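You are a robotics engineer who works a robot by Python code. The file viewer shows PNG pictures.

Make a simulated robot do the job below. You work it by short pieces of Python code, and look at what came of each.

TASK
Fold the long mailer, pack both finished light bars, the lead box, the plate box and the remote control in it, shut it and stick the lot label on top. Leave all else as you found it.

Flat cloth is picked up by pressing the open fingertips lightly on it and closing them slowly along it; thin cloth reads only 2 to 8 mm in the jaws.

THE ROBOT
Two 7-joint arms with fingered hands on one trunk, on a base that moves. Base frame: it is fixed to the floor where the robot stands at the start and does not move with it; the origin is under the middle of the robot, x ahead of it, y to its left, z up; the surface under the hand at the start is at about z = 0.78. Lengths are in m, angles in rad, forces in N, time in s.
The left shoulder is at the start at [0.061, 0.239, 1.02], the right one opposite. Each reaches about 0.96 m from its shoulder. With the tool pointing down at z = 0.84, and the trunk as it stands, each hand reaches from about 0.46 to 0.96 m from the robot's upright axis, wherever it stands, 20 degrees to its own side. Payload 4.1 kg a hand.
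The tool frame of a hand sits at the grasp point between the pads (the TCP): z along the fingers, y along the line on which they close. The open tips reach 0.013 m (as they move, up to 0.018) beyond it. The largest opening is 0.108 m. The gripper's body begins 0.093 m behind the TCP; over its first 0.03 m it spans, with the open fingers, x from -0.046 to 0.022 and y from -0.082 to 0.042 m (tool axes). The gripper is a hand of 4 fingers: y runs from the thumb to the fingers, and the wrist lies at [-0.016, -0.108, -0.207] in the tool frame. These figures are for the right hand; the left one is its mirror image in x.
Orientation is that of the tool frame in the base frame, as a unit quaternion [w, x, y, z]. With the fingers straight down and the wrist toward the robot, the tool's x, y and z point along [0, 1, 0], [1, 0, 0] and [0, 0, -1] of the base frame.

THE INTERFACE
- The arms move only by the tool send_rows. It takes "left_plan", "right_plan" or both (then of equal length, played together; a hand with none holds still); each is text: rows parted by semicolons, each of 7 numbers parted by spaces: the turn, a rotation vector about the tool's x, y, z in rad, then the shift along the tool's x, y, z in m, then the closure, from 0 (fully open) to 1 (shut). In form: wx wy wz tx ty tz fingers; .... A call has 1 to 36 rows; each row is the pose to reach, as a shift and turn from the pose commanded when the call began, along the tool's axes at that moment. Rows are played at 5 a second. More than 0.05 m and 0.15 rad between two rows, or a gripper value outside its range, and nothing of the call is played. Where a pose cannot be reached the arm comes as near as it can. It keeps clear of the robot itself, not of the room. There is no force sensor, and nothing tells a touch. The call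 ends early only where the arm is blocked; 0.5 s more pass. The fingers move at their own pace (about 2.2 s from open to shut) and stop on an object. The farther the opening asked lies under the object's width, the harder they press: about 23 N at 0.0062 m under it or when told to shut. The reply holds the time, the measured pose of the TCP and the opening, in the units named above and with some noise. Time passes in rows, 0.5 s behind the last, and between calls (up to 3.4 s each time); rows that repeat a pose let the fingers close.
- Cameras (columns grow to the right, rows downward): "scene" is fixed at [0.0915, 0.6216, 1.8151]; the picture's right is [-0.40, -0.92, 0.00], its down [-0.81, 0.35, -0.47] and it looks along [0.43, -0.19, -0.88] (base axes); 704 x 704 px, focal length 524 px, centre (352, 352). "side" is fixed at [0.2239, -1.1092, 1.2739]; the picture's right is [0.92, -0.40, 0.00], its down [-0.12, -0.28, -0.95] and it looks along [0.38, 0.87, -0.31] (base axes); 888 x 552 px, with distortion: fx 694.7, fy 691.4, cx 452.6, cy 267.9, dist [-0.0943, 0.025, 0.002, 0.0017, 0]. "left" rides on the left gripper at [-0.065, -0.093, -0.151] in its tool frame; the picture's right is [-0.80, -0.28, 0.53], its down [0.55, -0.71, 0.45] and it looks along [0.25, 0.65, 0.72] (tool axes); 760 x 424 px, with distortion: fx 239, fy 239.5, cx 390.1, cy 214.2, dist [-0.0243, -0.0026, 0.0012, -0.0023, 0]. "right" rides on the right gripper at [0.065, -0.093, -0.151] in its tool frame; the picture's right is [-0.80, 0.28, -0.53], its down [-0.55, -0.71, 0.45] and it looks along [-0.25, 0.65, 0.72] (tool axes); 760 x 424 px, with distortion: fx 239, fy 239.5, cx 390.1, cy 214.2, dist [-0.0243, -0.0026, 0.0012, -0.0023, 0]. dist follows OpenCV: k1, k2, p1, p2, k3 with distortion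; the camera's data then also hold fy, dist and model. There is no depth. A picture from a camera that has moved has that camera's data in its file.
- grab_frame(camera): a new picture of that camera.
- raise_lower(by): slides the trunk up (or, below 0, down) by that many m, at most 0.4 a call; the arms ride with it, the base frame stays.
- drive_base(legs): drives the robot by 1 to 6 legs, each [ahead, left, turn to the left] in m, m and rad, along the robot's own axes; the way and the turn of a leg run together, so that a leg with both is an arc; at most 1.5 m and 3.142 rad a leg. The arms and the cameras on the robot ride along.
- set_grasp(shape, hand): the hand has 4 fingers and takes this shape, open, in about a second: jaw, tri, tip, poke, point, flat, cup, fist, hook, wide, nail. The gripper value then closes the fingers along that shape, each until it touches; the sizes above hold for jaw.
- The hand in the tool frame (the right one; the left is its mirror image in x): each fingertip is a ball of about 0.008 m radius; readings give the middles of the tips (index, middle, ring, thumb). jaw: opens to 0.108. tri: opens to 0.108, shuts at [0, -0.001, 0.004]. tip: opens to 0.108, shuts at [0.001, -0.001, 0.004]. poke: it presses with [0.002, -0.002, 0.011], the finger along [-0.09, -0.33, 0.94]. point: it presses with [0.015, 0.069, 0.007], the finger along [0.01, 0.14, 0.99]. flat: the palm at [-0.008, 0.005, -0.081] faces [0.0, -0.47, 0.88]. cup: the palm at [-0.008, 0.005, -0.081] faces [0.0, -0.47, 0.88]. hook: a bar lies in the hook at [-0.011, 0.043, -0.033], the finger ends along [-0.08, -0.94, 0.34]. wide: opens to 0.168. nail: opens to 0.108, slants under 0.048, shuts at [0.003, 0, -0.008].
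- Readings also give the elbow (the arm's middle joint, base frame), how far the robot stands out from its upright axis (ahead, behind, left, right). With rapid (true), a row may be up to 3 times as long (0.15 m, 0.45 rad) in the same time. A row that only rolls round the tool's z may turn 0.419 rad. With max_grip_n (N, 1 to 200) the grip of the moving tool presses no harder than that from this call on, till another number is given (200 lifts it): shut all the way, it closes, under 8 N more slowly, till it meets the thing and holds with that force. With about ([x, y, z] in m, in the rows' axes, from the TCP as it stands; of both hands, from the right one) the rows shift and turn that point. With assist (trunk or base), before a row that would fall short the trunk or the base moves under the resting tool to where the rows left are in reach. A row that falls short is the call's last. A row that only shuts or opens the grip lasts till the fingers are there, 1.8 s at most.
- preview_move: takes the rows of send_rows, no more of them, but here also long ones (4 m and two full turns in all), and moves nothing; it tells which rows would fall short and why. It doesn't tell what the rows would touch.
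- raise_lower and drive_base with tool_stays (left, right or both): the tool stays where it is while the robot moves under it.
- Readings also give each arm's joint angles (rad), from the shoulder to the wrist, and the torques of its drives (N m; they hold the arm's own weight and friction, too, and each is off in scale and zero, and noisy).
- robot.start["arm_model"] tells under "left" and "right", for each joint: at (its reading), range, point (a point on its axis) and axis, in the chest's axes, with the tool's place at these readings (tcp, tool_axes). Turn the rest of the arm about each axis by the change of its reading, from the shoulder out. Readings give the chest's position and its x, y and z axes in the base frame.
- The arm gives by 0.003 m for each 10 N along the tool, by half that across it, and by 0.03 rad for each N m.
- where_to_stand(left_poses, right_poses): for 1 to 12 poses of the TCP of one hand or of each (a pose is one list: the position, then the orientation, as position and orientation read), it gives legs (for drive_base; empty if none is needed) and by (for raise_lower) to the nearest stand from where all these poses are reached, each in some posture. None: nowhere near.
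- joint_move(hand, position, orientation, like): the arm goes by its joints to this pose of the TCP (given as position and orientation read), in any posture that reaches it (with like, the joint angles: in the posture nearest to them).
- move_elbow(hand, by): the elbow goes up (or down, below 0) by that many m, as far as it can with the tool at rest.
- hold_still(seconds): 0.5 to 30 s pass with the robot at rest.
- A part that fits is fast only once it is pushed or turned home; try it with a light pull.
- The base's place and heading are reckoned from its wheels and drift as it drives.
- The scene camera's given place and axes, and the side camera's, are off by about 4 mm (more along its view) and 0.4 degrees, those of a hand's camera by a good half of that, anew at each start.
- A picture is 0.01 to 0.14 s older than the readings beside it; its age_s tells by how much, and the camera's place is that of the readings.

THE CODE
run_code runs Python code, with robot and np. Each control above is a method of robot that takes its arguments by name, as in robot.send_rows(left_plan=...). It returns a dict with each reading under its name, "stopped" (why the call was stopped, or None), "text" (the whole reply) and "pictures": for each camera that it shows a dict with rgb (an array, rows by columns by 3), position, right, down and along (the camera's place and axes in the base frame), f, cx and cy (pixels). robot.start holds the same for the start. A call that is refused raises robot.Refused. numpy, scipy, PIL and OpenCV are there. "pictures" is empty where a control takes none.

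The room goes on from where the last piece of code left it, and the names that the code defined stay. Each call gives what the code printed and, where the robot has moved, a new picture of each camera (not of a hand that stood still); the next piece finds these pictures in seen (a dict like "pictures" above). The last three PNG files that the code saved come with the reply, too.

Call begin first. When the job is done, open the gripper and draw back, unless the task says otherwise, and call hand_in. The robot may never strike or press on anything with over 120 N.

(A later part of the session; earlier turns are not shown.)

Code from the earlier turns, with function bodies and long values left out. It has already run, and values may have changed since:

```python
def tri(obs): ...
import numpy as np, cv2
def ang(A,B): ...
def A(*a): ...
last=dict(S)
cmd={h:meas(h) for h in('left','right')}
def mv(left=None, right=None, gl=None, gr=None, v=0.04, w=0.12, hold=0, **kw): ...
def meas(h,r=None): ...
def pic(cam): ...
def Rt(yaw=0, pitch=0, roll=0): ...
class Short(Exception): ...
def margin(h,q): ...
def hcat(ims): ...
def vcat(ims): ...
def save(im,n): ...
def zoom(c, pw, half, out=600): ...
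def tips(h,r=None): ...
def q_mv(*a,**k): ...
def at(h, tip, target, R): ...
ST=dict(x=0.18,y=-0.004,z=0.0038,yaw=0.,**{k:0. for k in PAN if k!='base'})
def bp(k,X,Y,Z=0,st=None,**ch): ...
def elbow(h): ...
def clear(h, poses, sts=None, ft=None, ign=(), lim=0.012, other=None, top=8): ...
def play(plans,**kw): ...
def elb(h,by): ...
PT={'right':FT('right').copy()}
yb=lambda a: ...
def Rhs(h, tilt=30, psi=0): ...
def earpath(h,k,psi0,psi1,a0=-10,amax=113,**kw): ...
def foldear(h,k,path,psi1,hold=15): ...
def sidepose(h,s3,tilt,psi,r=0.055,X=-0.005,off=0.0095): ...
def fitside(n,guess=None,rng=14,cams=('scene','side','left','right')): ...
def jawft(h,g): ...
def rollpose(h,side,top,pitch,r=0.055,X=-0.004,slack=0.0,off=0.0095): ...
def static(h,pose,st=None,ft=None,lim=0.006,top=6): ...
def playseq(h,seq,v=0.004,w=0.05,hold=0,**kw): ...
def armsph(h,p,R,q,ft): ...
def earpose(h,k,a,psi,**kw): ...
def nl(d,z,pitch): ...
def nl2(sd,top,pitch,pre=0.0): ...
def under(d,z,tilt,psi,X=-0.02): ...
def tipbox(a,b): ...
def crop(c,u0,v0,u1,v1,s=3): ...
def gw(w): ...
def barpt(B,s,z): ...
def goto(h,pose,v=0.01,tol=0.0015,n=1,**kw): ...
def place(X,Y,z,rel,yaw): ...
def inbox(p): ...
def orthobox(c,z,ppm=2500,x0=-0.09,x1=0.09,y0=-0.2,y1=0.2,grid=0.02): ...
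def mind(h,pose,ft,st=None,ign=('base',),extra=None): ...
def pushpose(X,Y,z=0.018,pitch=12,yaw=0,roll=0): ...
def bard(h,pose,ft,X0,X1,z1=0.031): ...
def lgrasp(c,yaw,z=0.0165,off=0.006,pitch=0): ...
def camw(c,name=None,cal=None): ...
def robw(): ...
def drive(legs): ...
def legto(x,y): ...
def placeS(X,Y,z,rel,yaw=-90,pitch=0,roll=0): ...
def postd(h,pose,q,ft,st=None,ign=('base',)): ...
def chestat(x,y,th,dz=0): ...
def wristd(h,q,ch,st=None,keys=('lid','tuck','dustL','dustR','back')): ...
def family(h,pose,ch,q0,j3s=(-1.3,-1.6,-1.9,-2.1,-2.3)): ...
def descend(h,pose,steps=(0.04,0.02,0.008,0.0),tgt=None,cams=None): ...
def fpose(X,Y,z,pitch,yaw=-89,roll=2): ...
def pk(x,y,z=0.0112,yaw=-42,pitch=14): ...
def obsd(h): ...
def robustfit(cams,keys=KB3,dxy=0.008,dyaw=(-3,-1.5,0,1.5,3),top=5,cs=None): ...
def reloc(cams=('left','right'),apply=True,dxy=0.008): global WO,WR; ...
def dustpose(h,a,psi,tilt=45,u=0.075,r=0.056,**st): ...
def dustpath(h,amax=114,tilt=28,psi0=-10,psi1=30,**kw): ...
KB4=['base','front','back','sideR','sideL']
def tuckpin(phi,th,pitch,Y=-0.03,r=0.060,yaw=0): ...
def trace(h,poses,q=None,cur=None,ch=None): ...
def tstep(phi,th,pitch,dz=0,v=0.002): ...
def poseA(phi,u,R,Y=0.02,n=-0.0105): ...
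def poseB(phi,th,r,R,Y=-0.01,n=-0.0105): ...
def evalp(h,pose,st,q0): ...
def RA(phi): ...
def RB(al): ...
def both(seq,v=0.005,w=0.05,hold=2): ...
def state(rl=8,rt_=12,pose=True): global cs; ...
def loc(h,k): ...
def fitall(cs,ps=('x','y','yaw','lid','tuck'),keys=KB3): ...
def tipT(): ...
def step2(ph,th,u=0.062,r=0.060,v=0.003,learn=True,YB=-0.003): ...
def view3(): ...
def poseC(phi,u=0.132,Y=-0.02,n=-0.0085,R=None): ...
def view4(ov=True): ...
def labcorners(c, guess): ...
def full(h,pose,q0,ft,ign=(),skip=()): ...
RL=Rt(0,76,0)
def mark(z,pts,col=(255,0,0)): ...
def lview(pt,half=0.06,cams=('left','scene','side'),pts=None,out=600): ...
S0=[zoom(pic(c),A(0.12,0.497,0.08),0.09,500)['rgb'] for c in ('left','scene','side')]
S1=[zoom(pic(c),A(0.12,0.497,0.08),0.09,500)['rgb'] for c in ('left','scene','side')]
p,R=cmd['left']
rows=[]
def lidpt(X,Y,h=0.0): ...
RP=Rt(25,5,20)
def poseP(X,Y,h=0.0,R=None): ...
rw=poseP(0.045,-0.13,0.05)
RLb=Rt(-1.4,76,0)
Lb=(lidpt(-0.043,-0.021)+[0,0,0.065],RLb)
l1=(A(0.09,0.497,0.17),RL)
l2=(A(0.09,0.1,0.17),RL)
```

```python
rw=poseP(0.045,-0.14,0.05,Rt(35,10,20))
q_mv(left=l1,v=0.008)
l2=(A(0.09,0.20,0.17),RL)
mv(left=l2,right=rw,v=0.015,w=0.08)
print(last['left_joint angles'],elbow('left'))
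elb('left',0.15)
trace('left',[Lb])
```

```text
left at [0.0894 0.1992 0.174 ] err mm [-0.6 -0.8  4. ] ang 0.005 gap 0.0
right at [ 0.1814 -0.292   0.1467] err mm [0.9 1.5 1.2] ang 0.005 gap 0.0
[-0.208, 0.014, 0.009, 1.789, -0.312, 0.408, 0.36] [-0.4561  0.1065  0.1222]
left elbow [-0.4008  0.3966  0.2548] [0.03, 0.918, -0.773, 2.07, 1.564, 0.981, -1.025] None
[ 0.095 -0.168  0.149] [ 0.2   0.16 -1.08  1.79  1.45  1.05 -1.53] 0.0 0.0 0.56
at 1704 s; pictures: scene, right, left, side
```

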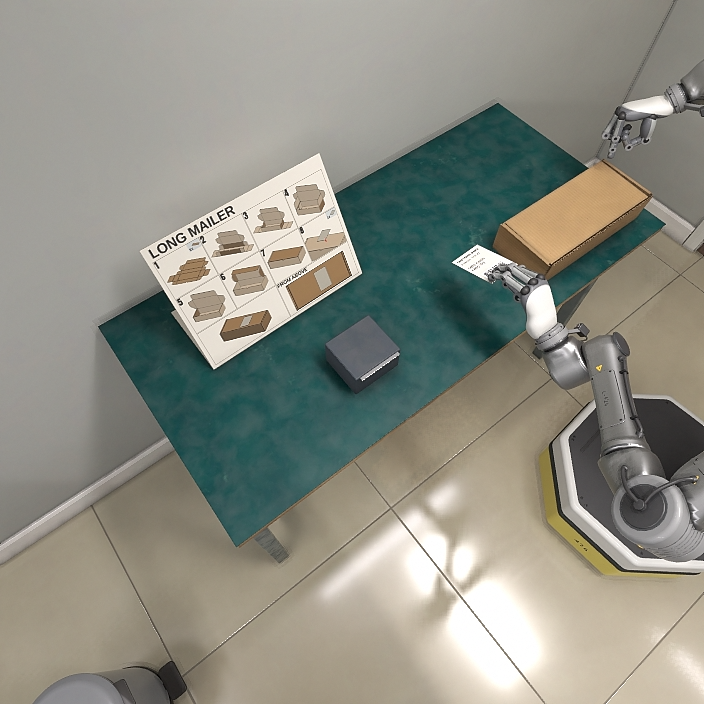

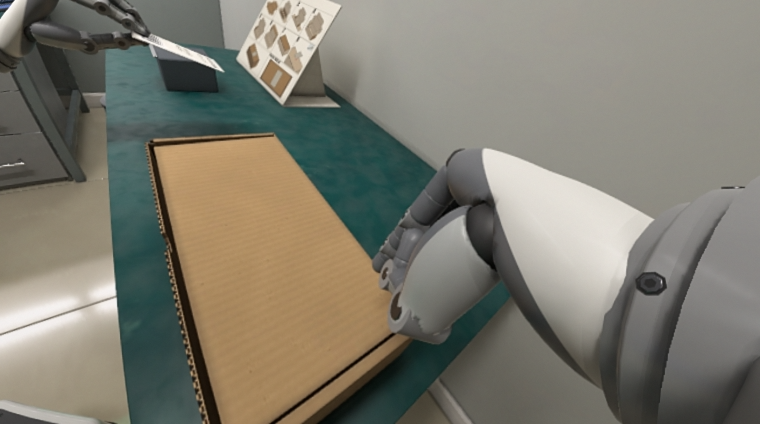

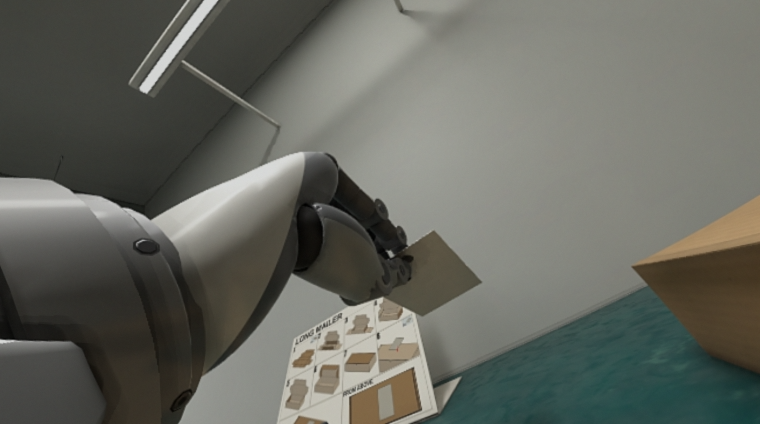

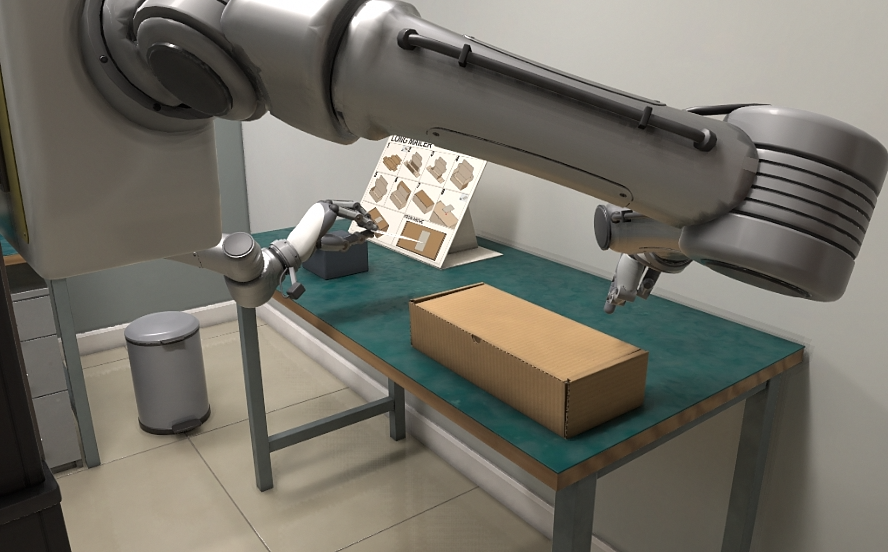

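```python
Lb=(lidpt(-0.043,-0.021)+[0,0,0.072],RLb)
clear('left',[Lb,(Lb[0]-[0,0,0.045],Rt(-1.4,62,0))],ft=jawft('left',0.98),lim=0.05)
mv(left=[(A(0.092,0.0,0.17),RL),Lb],v=0.012,w=0.08,hold=4)
cs=[pic(c) for c in ('scene','side','left','right')]
pc=lidpt(0,-0.021,0.03)
Zs=[zoom(c,pc,0.09,600) for c in (cs[0],cs[3],cs[1])]+[zoom(cs[2],pc,0.09,600)]
TG=[lidpt(X,Y) for X in(-0.057,0.057) for Y in(-0.059,0.017)]
save(vcat([hcat([mark(z,TG) for z in Zs[:2]]),hcat([mark(z,TG) for z in Zs[2:]])]),'a.png')
```

```text
left margin 0.43 | thumb-lid 4@1; thumb-front 4@1; thumb-tuck 7@1; thumb_tip-lid 8@1; index_tip-lid 23@1; middle_tip-lid 24@1; ring_tip-lid 26@1; thumb_tip-tuck 27@1
left at [ 0.0949 -0.1698  0.1571] err mm [-0.2 -1.6  0.9] ang 0.006 gap 0.0
at 1711 s; pictures: scene, left, side, a.png
```

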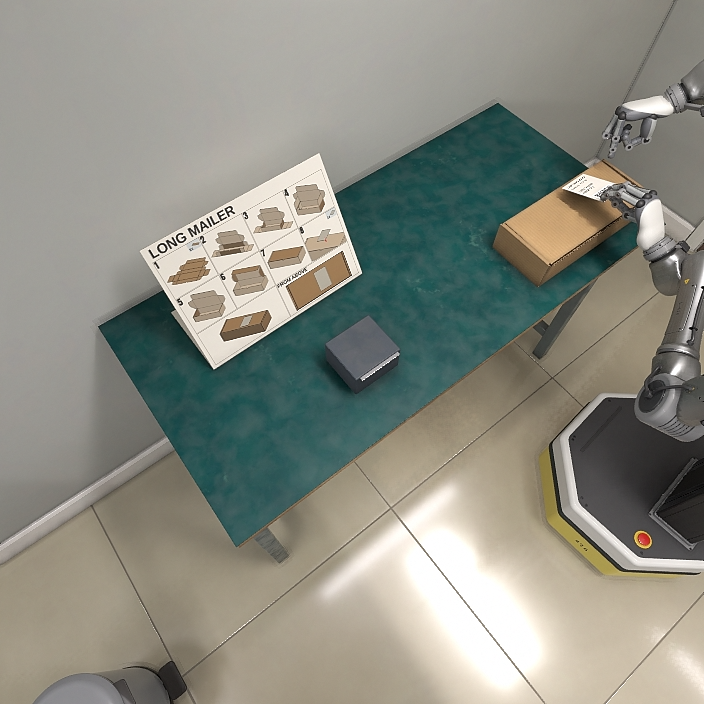

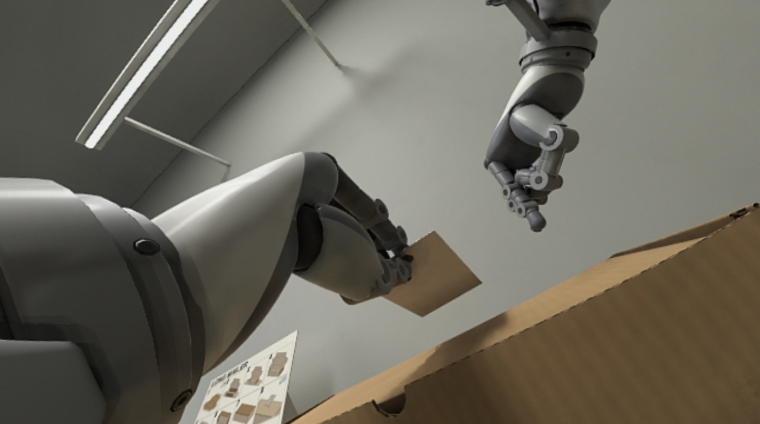

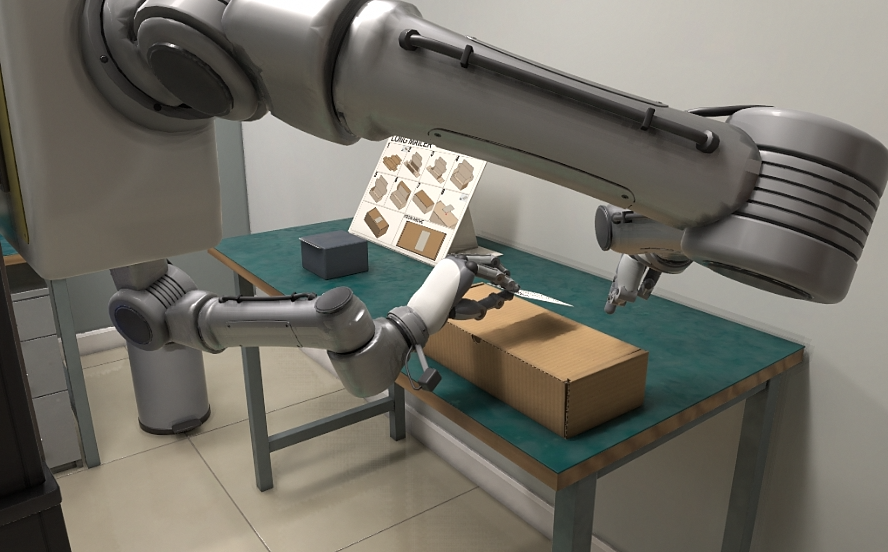

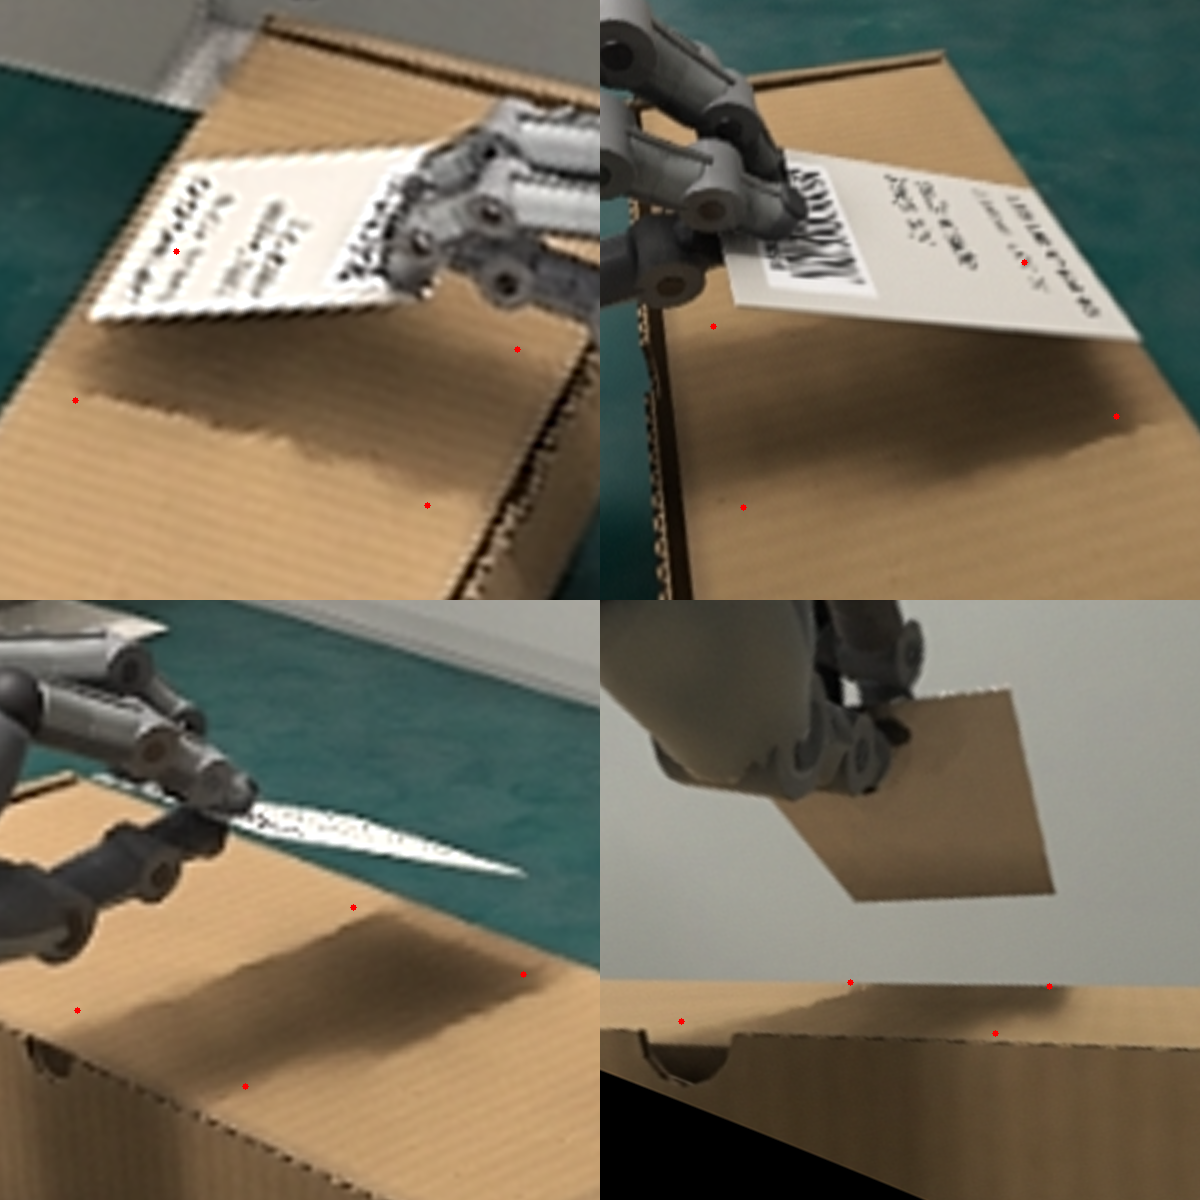

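```python
fl=tri([(Zs[0],90,320),(Zs[1],432,188),(Zs[3],255,302)]); fr=tri([(Zs[0],178,165),(Zs[1],541,343),(Zs[2],526,276),(Zs[3],455,293)]); nr=tri([(Zs[1],136,304),(Zs[3],410,88)])
for n_,t in(('fl',fl),('fr',fr),('nr',nr)): print(n_,np.round(inbox(t[0]),4),np.round(t[0],4),np.round(np.array(t[1])*1000,1))
print(np.linalg.norm(fl[0]-fr[0]),np.linalg.norm(nr[0]-fr[0]))
d=inbox(fr[0])-inbox(nr[0]); print('yaw long',np.degrees(np.arctan2(d[1],d[0]))); d=inbox(fl[0])-inbox(fr[0]); print('yaw far edge',-np.degrees(np.arctan2(d[0],d[1])),'roll',np.degrees(np.arctan2(d[2],d[1])))
print(np.round([inbox(t) for t in tips('left')],4))
s0=dict(ST); fitall(cs,ps=('x','y','yaw'),keys=KB4+['lid']); ST.update(s0)
```

```text
fl [0.0541 0.0145 0.1152] [ 0.193  -0.1351  0.119 ] [2.1 2.7 1.4]
fr [ 0.0564 -0.061   0.1162] [ 0.1934 -0.2107  0.12  ] [0.  0.8 1.  0.5]
nr [-0.0491 -0.0613  0.1568] [ 0.0879 -0.2084  0.1606] [0.5 0.5]
0.07559770669926151 0.11311316672519665
yaw long 0.16292594809830524
yaw far edge 1.7448947050598682 roll -0.7588401242685475
[[-0.0384 -0.0318  0.1567]
 [-0.0382 -0.0118  0.1579]
 [-0.0423  0.0056  0.1582]
 [-0.0424 -0.0233  0.1458]]
{'x': 0.1403, 'y': -0.1484, 'yaw': -1.2} 266.6
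at 1711 s; pictures: none, as the robot has not moved
```

```python
p,R=cmd['left']
R1=Rt(-1.9,76,0); R2=Rt(-1.9,72,0)
d1=(p+[0.002,0.002,-0.030],R1); d2=(p+[0.0005,0.002,-0.0365],R2)
print(full('left',d2,last['left_joint angles'],jawft('left',0.98))); print(full('left',d2,last['left_joint angles'],jawft('left',0.88)))
q_mv(left=(p+[0.002,0.002,-0.015],R1),v=0.004,hold=2)
q_mv(left=[d1,d2],v=0.002,hold=3)
print(np.round((meas('left')[0]-cmd['left'][0])*1000,1))
RP=Rt(35,10,20)
clear('right',[poseP(0.045,-0.021,0.03),poseP(0.045,-0.021,0.0)],ft=PT['right'],lim=0.04)
cs=[pic(c) for c in ('scene','side','left','right')]
pc=lidpt(0,-0.021,0.01)
Zs=[zoom(c,pc,0.09,600) for c in (cs[0],cs[3],cs[1],cs[2])]
save(vcat([hcat([mark(z,TG) for z in Zs[:2]]),hcat([mark(z,TG) for z in Zs[2:]])]),'a.png')
```

```text
e 0.000 m 0.57 [ 0.19  0.17 -1.07  1.76  1.51  1.03 -1.52] thumb-front 6; thumb-lid 8; thumb_tip-lid 17; thumbbase-front 27
e 0.000 m 0.57 [ 0.19  0.17 -1.07  1.76  1.51  1.03 -1.52] thumb-front 0; thumb-lid 2; thumb_tip-lid 12; thumbbase-front 27
[-1.1 -0.7  0.5]
right margin 0.60 | index_tip-lid -1@1; index-lid 6@1; ring-lid 17@1; ring-back 19@1; index-back 22@1; middle-lid 23@1; index_tip-back 24@1; thumb-lid 27@1
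at 1716 s; pictures: scene, left, side, a.png
```

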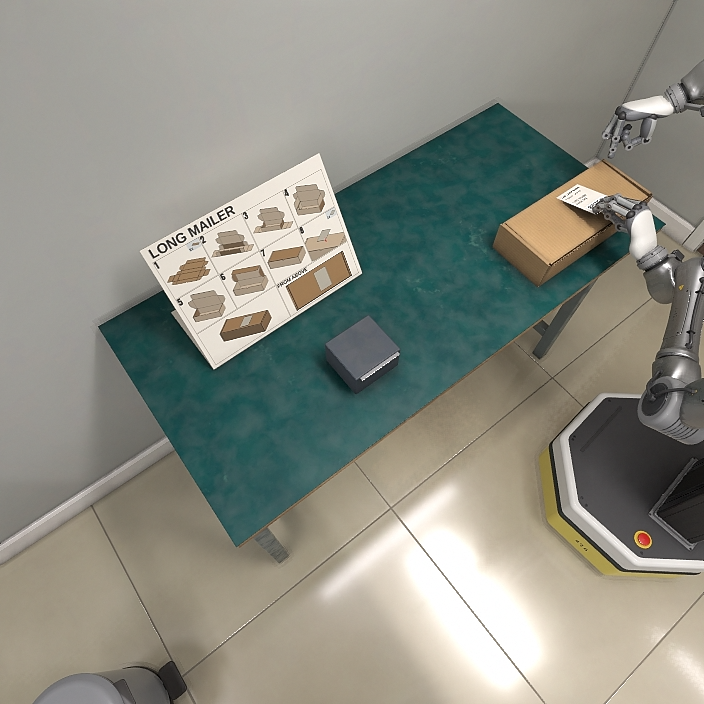

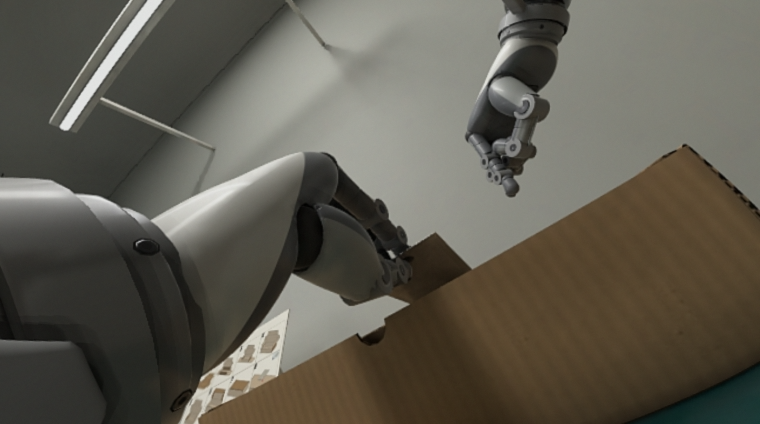

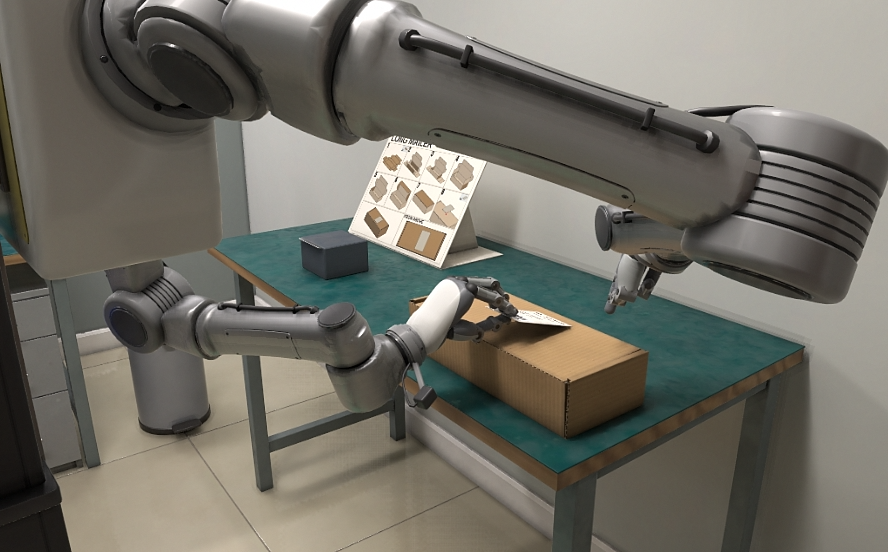

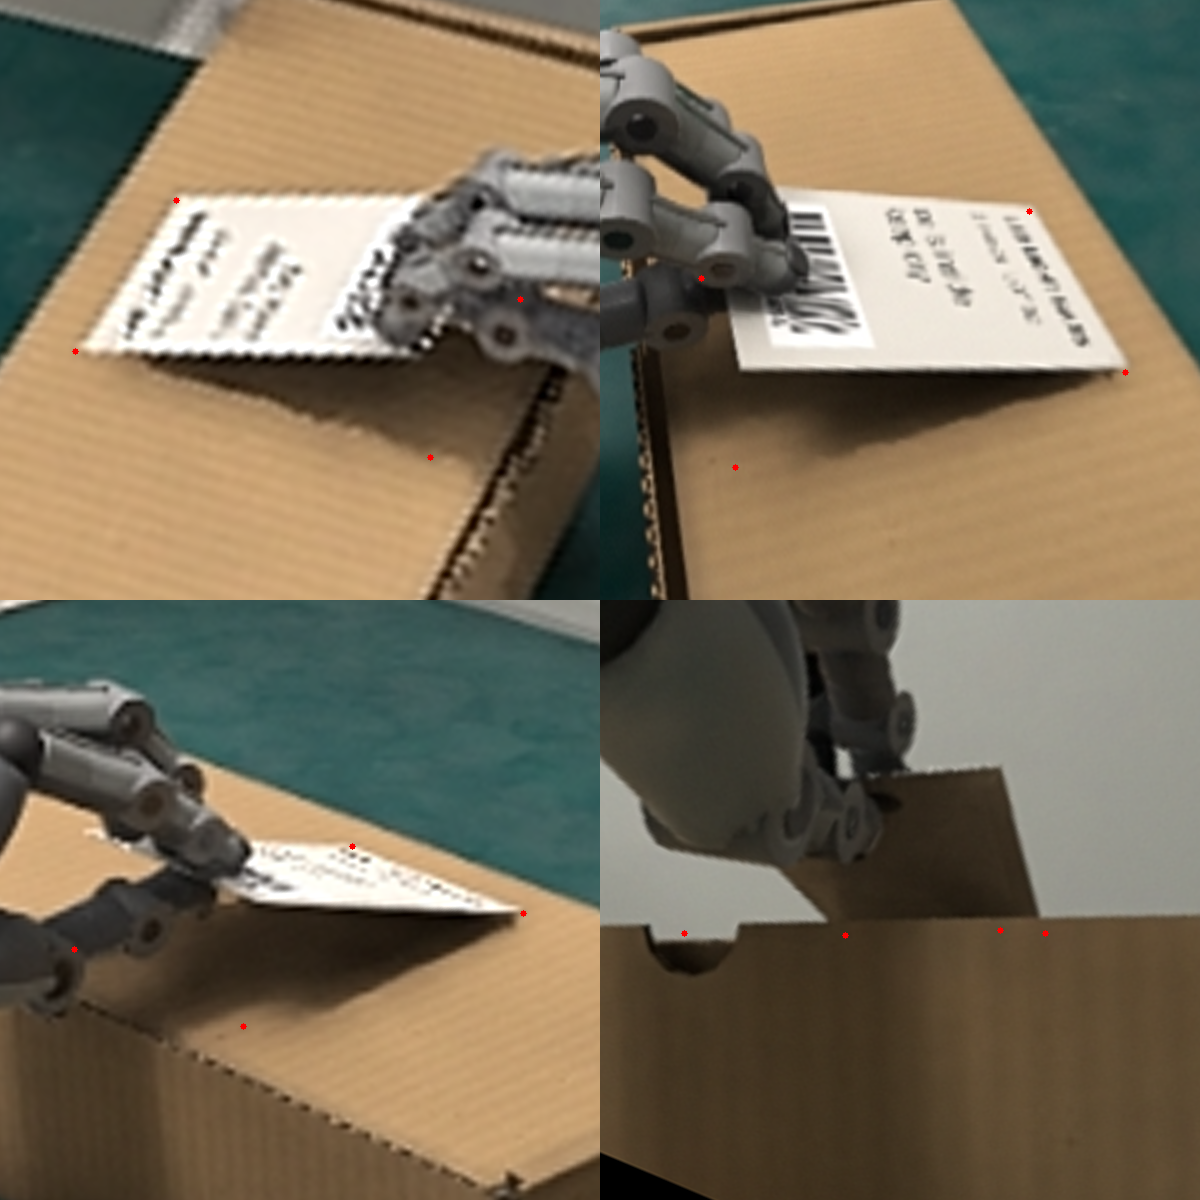

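```python
def rstat(h='right'):
    print(h,'tip',np.round(inbox(tips(h)[0]),4),'err',np.round((meas(h)[0]-cmd[h][0])*1000,1),round(ang(meas(h)[1],cmd[h][1]),3),'defl',np.round((np.array(last[h+'_fingertips'][0])-PT[h][0])*1000,1),last[h+'_joint torques'])
q_mv(right=[poseP(0.047,-0.021,0.03),poseP(0.046,-0.021,0.012)],v=0.01,hold=2); rstat()
for h_ in (0.004,0.0,-0.003):
    q_mv(right=poseP(0.046,-0.021,h_),v=0.002,hold=2); rstat()
def lab4(pts=None):
    global cs,Zs
    cs=[pic(c) for c in ('scene','side','left','right')]
    Zs=[zoom(c,lidpt(0,-0.021,0.01),0.09,600) for c in (cs[0],cs[3],cs[1],cs[2])]
    save(vcat([hcat([mark(z,TG) for z in Zs[:2]]),hcat([mark(z,TG) for z in Zs[2:]])]),'a.png')
lab4()
```

```text
right tip [ 0.0456 -0.0215  0.1025] err [-0.4  1.5  1.1] 0.007 defl [-2.2 -0.9  0.4] [17.04, 5.2, 9.6, 4.8, -1.58, 1.04, -0.01]
right tip [ 0.0458 -0.0213  0.0947] err [-0.4  1.6  1.3] 0.007 defl [-2.2 -0.9  0.4] [15.76, 5.43, 8.58, 2.98, -1.3, 0.7, -0.05]
right tip [ 0.046  -0.0194  0.095 ] err [-0.2  2.1  5. ] 0.011 defl [-0.9  0.   0.4] [12.42, 5.24, 5.73, 2.72, -0.65, -0.56, -0.15]
right tip [ 0.046  -0.0192  0.0945] err [-0.4  2.3  7.5] 0.016 defl [-0.9  0.   0.4] [10.77, 5.09, 2.93, 1.44, -0.39, -1.74, -0.46]
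at 1725 s; pictures: scene, right, side, a.png
```

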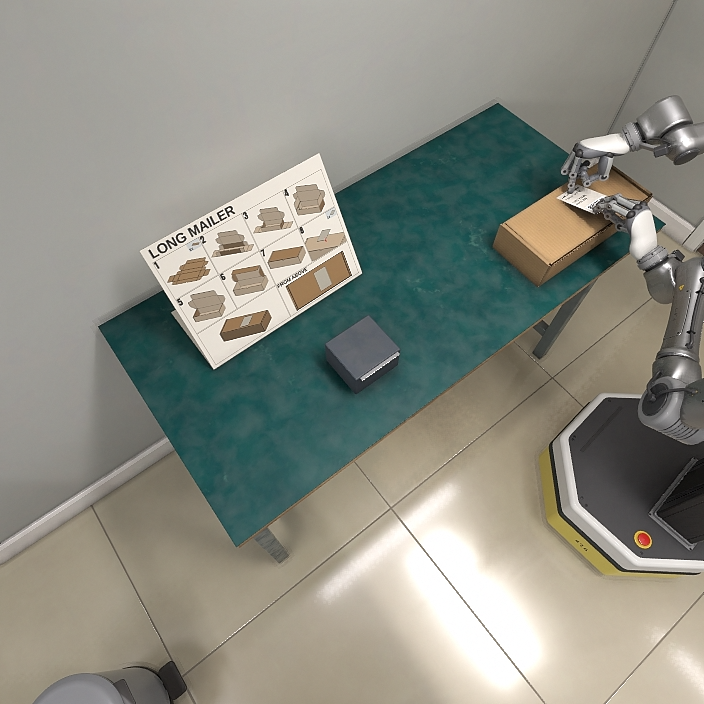

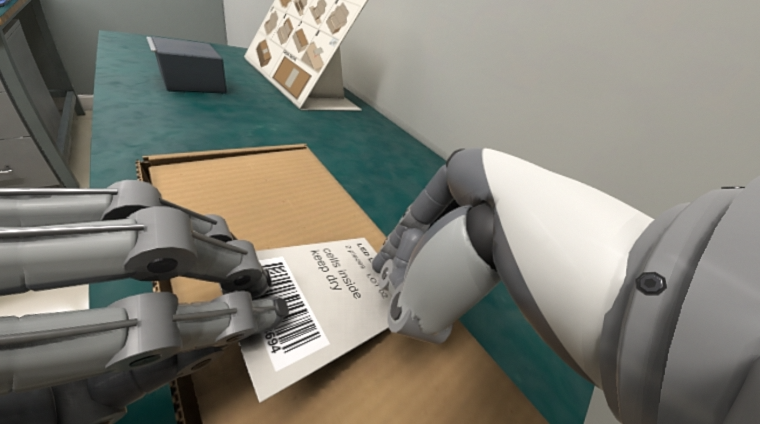

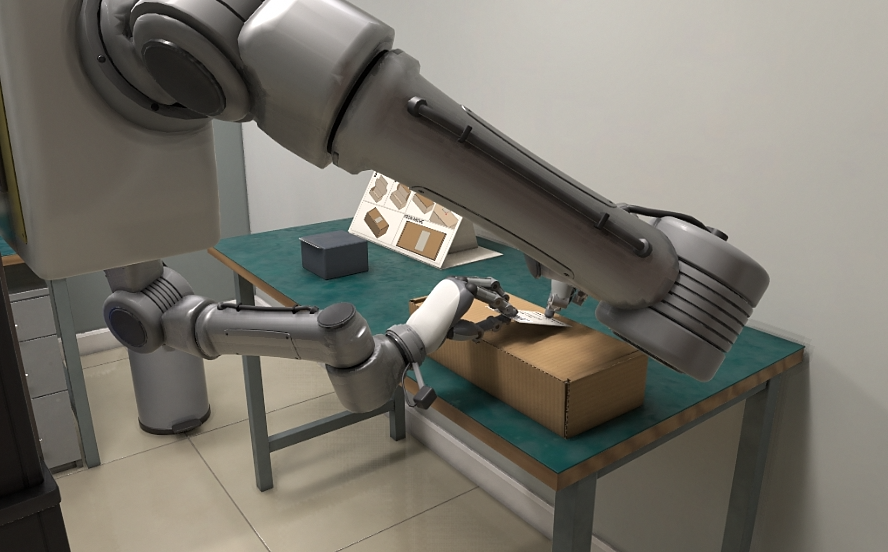

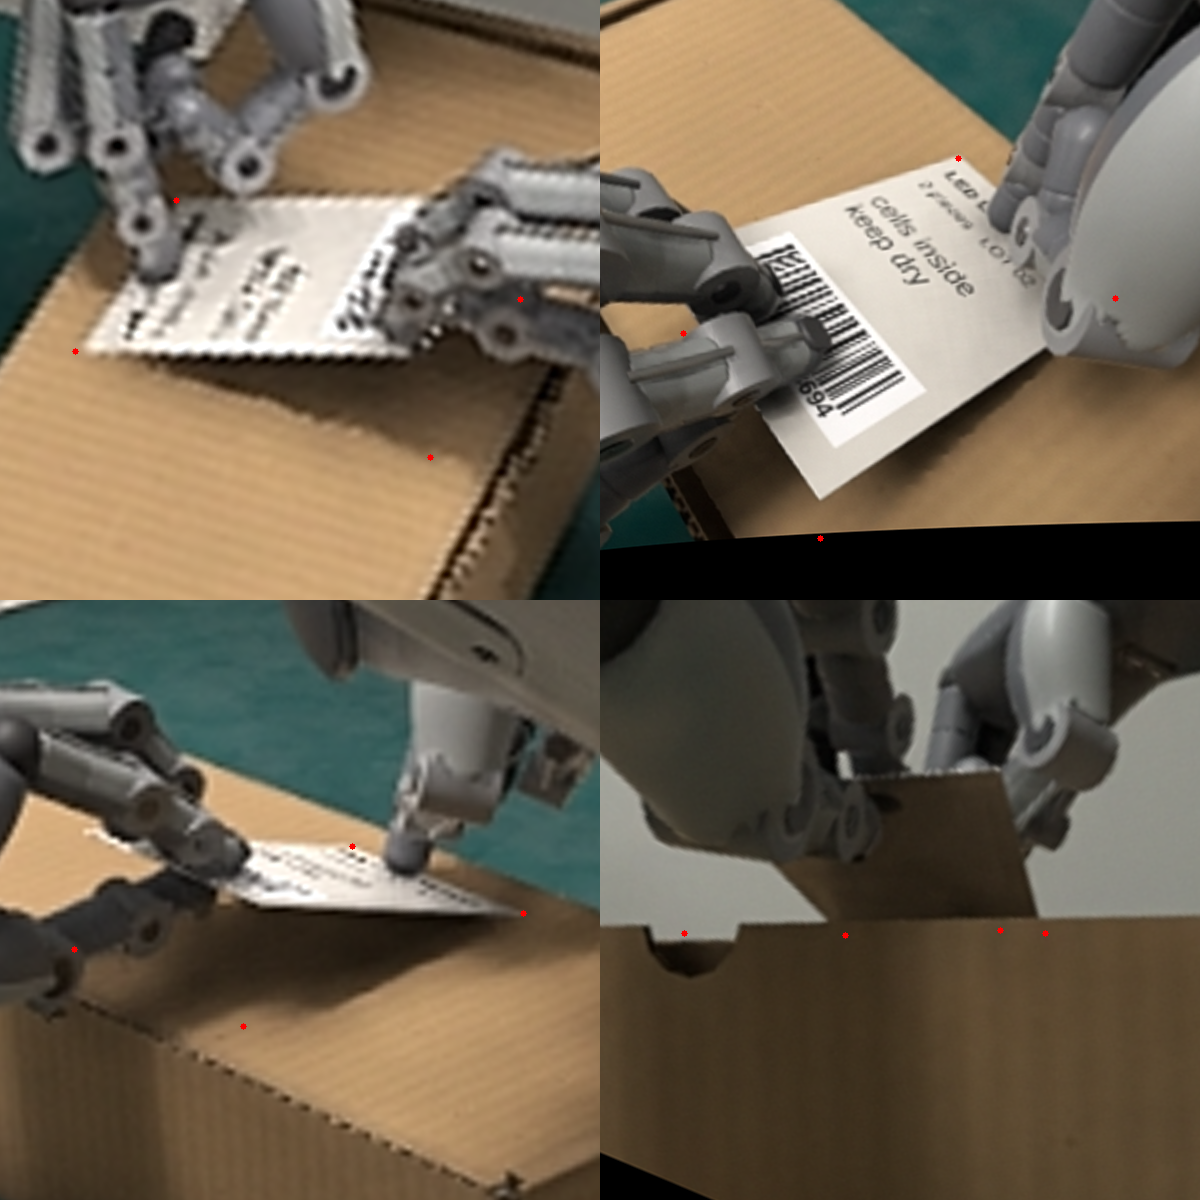

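```python
print(np.round((meas('left')[0]-cmd['left'][0])*1000,1))
q_mv(right=poseP(0.046,-0.021,-0.001),v=0.002,hold=1)
p,R=cmd['left']
q_mv(left=(p+[0.001,0,0.002],R),v=0.002)
q_mv(gl=0.9,hold=5); rstat(); print(last['left_finger_gap'])
S0=[zoom(pic(c),lidpt(-0.02,-0.021,0.01),0.08,500)['rgb'] for c in ('right','scene','side')]
q_mv(left=[(p+[-0.02,0,0.005],R),(p+[-0.045,0,0.012],R)],v=0.003,hold=3); rstat()
S1=[zoom(pic(c),lidpt(-0.02,-0.021,0.01),0.08,500)['rgb'] for c in ('right','scene','side')]
save(vcat([hcat(S0),hcat(S1)]),'a.png')
```

```text
[-1.5 -0.7  0.6]
right tip [ 0.0483 -0.0181  0.0929] err [-0.4  2.7  4.4] 0.012 defl [-2.1  2.2  1. ] [11.74, 4.74, 6.51, 3.07, -0.84, -0.29, -0.26]
0.0113
right tip [ 0.0474 -0.019   0.0935] err [1.  3.6 4.9] 0.014 defl [-1.9 -0.6  0.4] [12.57, 6.1, 5.58, 2.72, -0.76, -0.6, -0.28]
at 1733 s; pictures: scene, left, side, a.png
```

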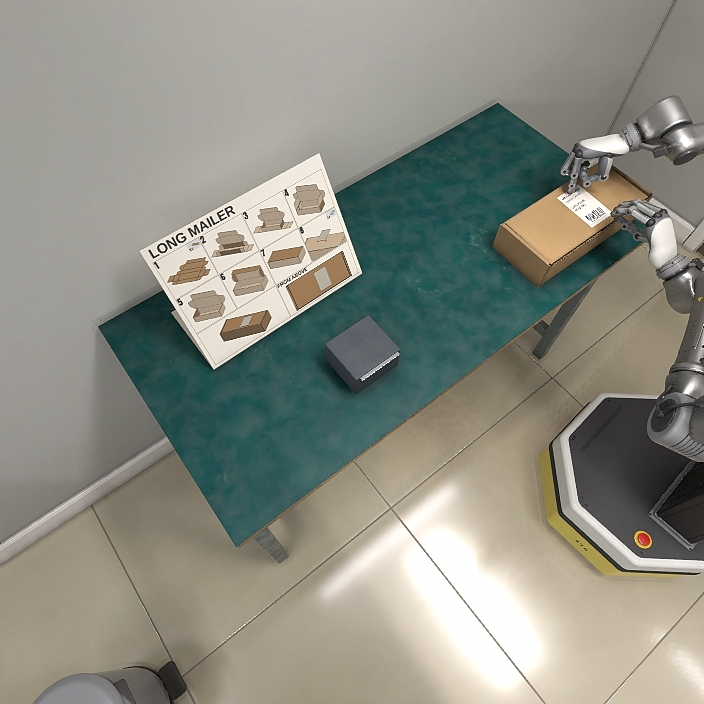

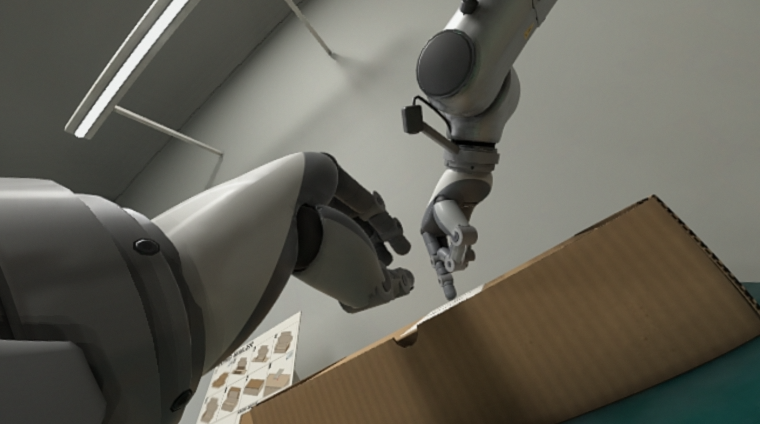

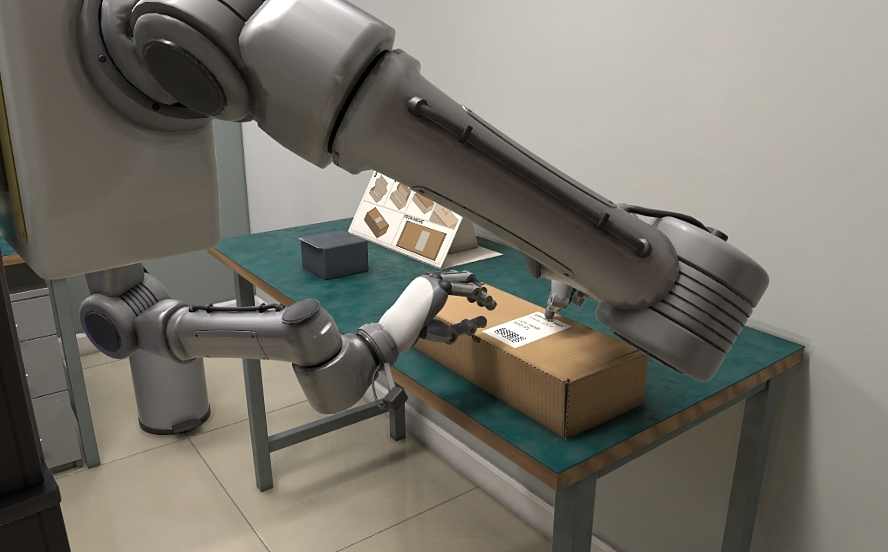

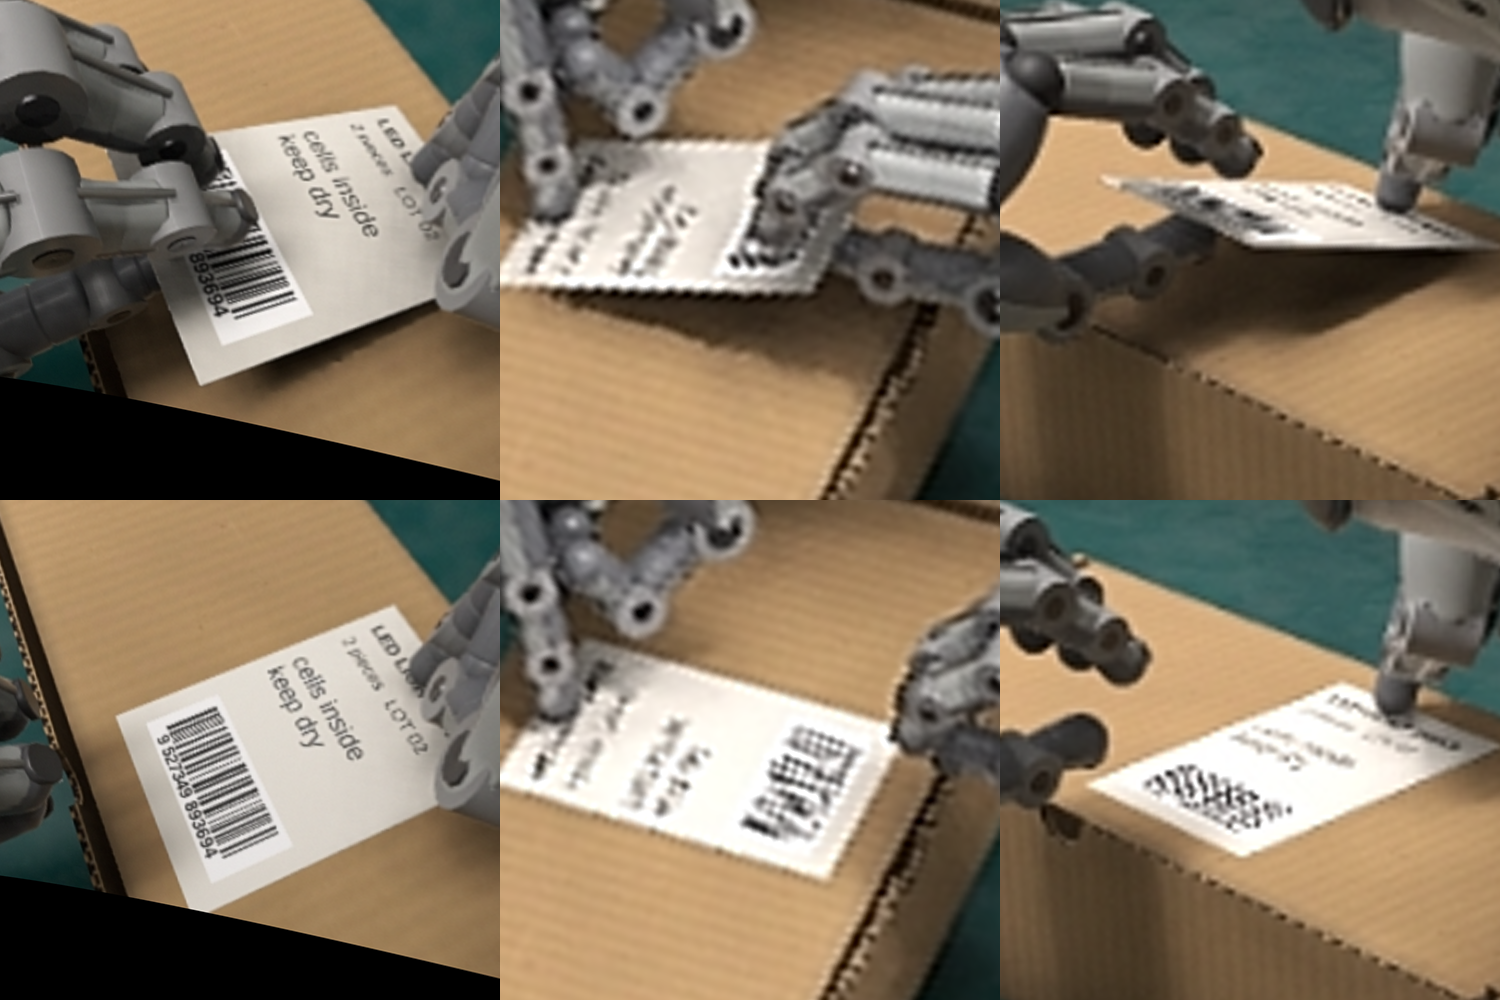

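```python
p,R=cmd['left']
lo1=(p+[-0.01,0.03,0.05],Rt(-2,65,0)); lo2=(A(0.04,0.10,0.20),Rt(-5,40,0))
clear('left',[lo1,lo2],ft=jawft('left',0.9),lim=0.03); trace('left',[lo1,lo2])
q_mv(left=[lo1,lo2],v=0.015,w=0.08)
RP=Rt(25,12,12)
def press(X,Y,h=-0.0015):
    p,R=cmd['right']
    q_mv(right=[(p+[0,0,0.012],R),poseP(X,Y,0.010)],v=0.008,w=0.08)
    q_mv(right=poseP(X,Y,h),v=0.004,hold=3)
    e=meas('right')[0]-cmd['right'][0]; print(X,Y,'tip',np.round(inbox(tips('right')[0]),4),'err z',round(e[2]*1000,1),last['right_joint torques'][0])
    if e[2]>0.011: raise Short('too hard')
for X in (0.028,0.009,-0.009,-0.028,-0.047): press(X,-0.023)
lab4()
```

```text
left margin 0.03 | REACH-wp1 -4@1
[ 0.041 -0.136  0.182] [ 0.07  0.26 -1.    2.17  1.8   0.98 -1.91] 0.0 0.0 0.34
[0.04 0.1  0.2 ] [ 0.35  1.13 -0.81  2.48  2.83  1.1  -1.76] 0.0035 0.006 0.03
0.028 -0.023 tip [ 0.0274 -0.021   0.0905] err z 3.0 13.06
0.009 -0.023 tip [ 0.0077 -0.0214  0.0908] err z 3.5 11.94
-0.009 -0.023 tip [-0.0082 -0.0214  0.0891] err z 2.2 11.09
-0.028 -0.023 tip [-0.0276 -0.0225  0.0889] err z 2.5 9.96
-0.047 -0.023 tip [-0.0467 -0.0234  0.089 ] err z 3.1 10.01
at 1753 s; pictures: scene, right, left, side, a.png
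```

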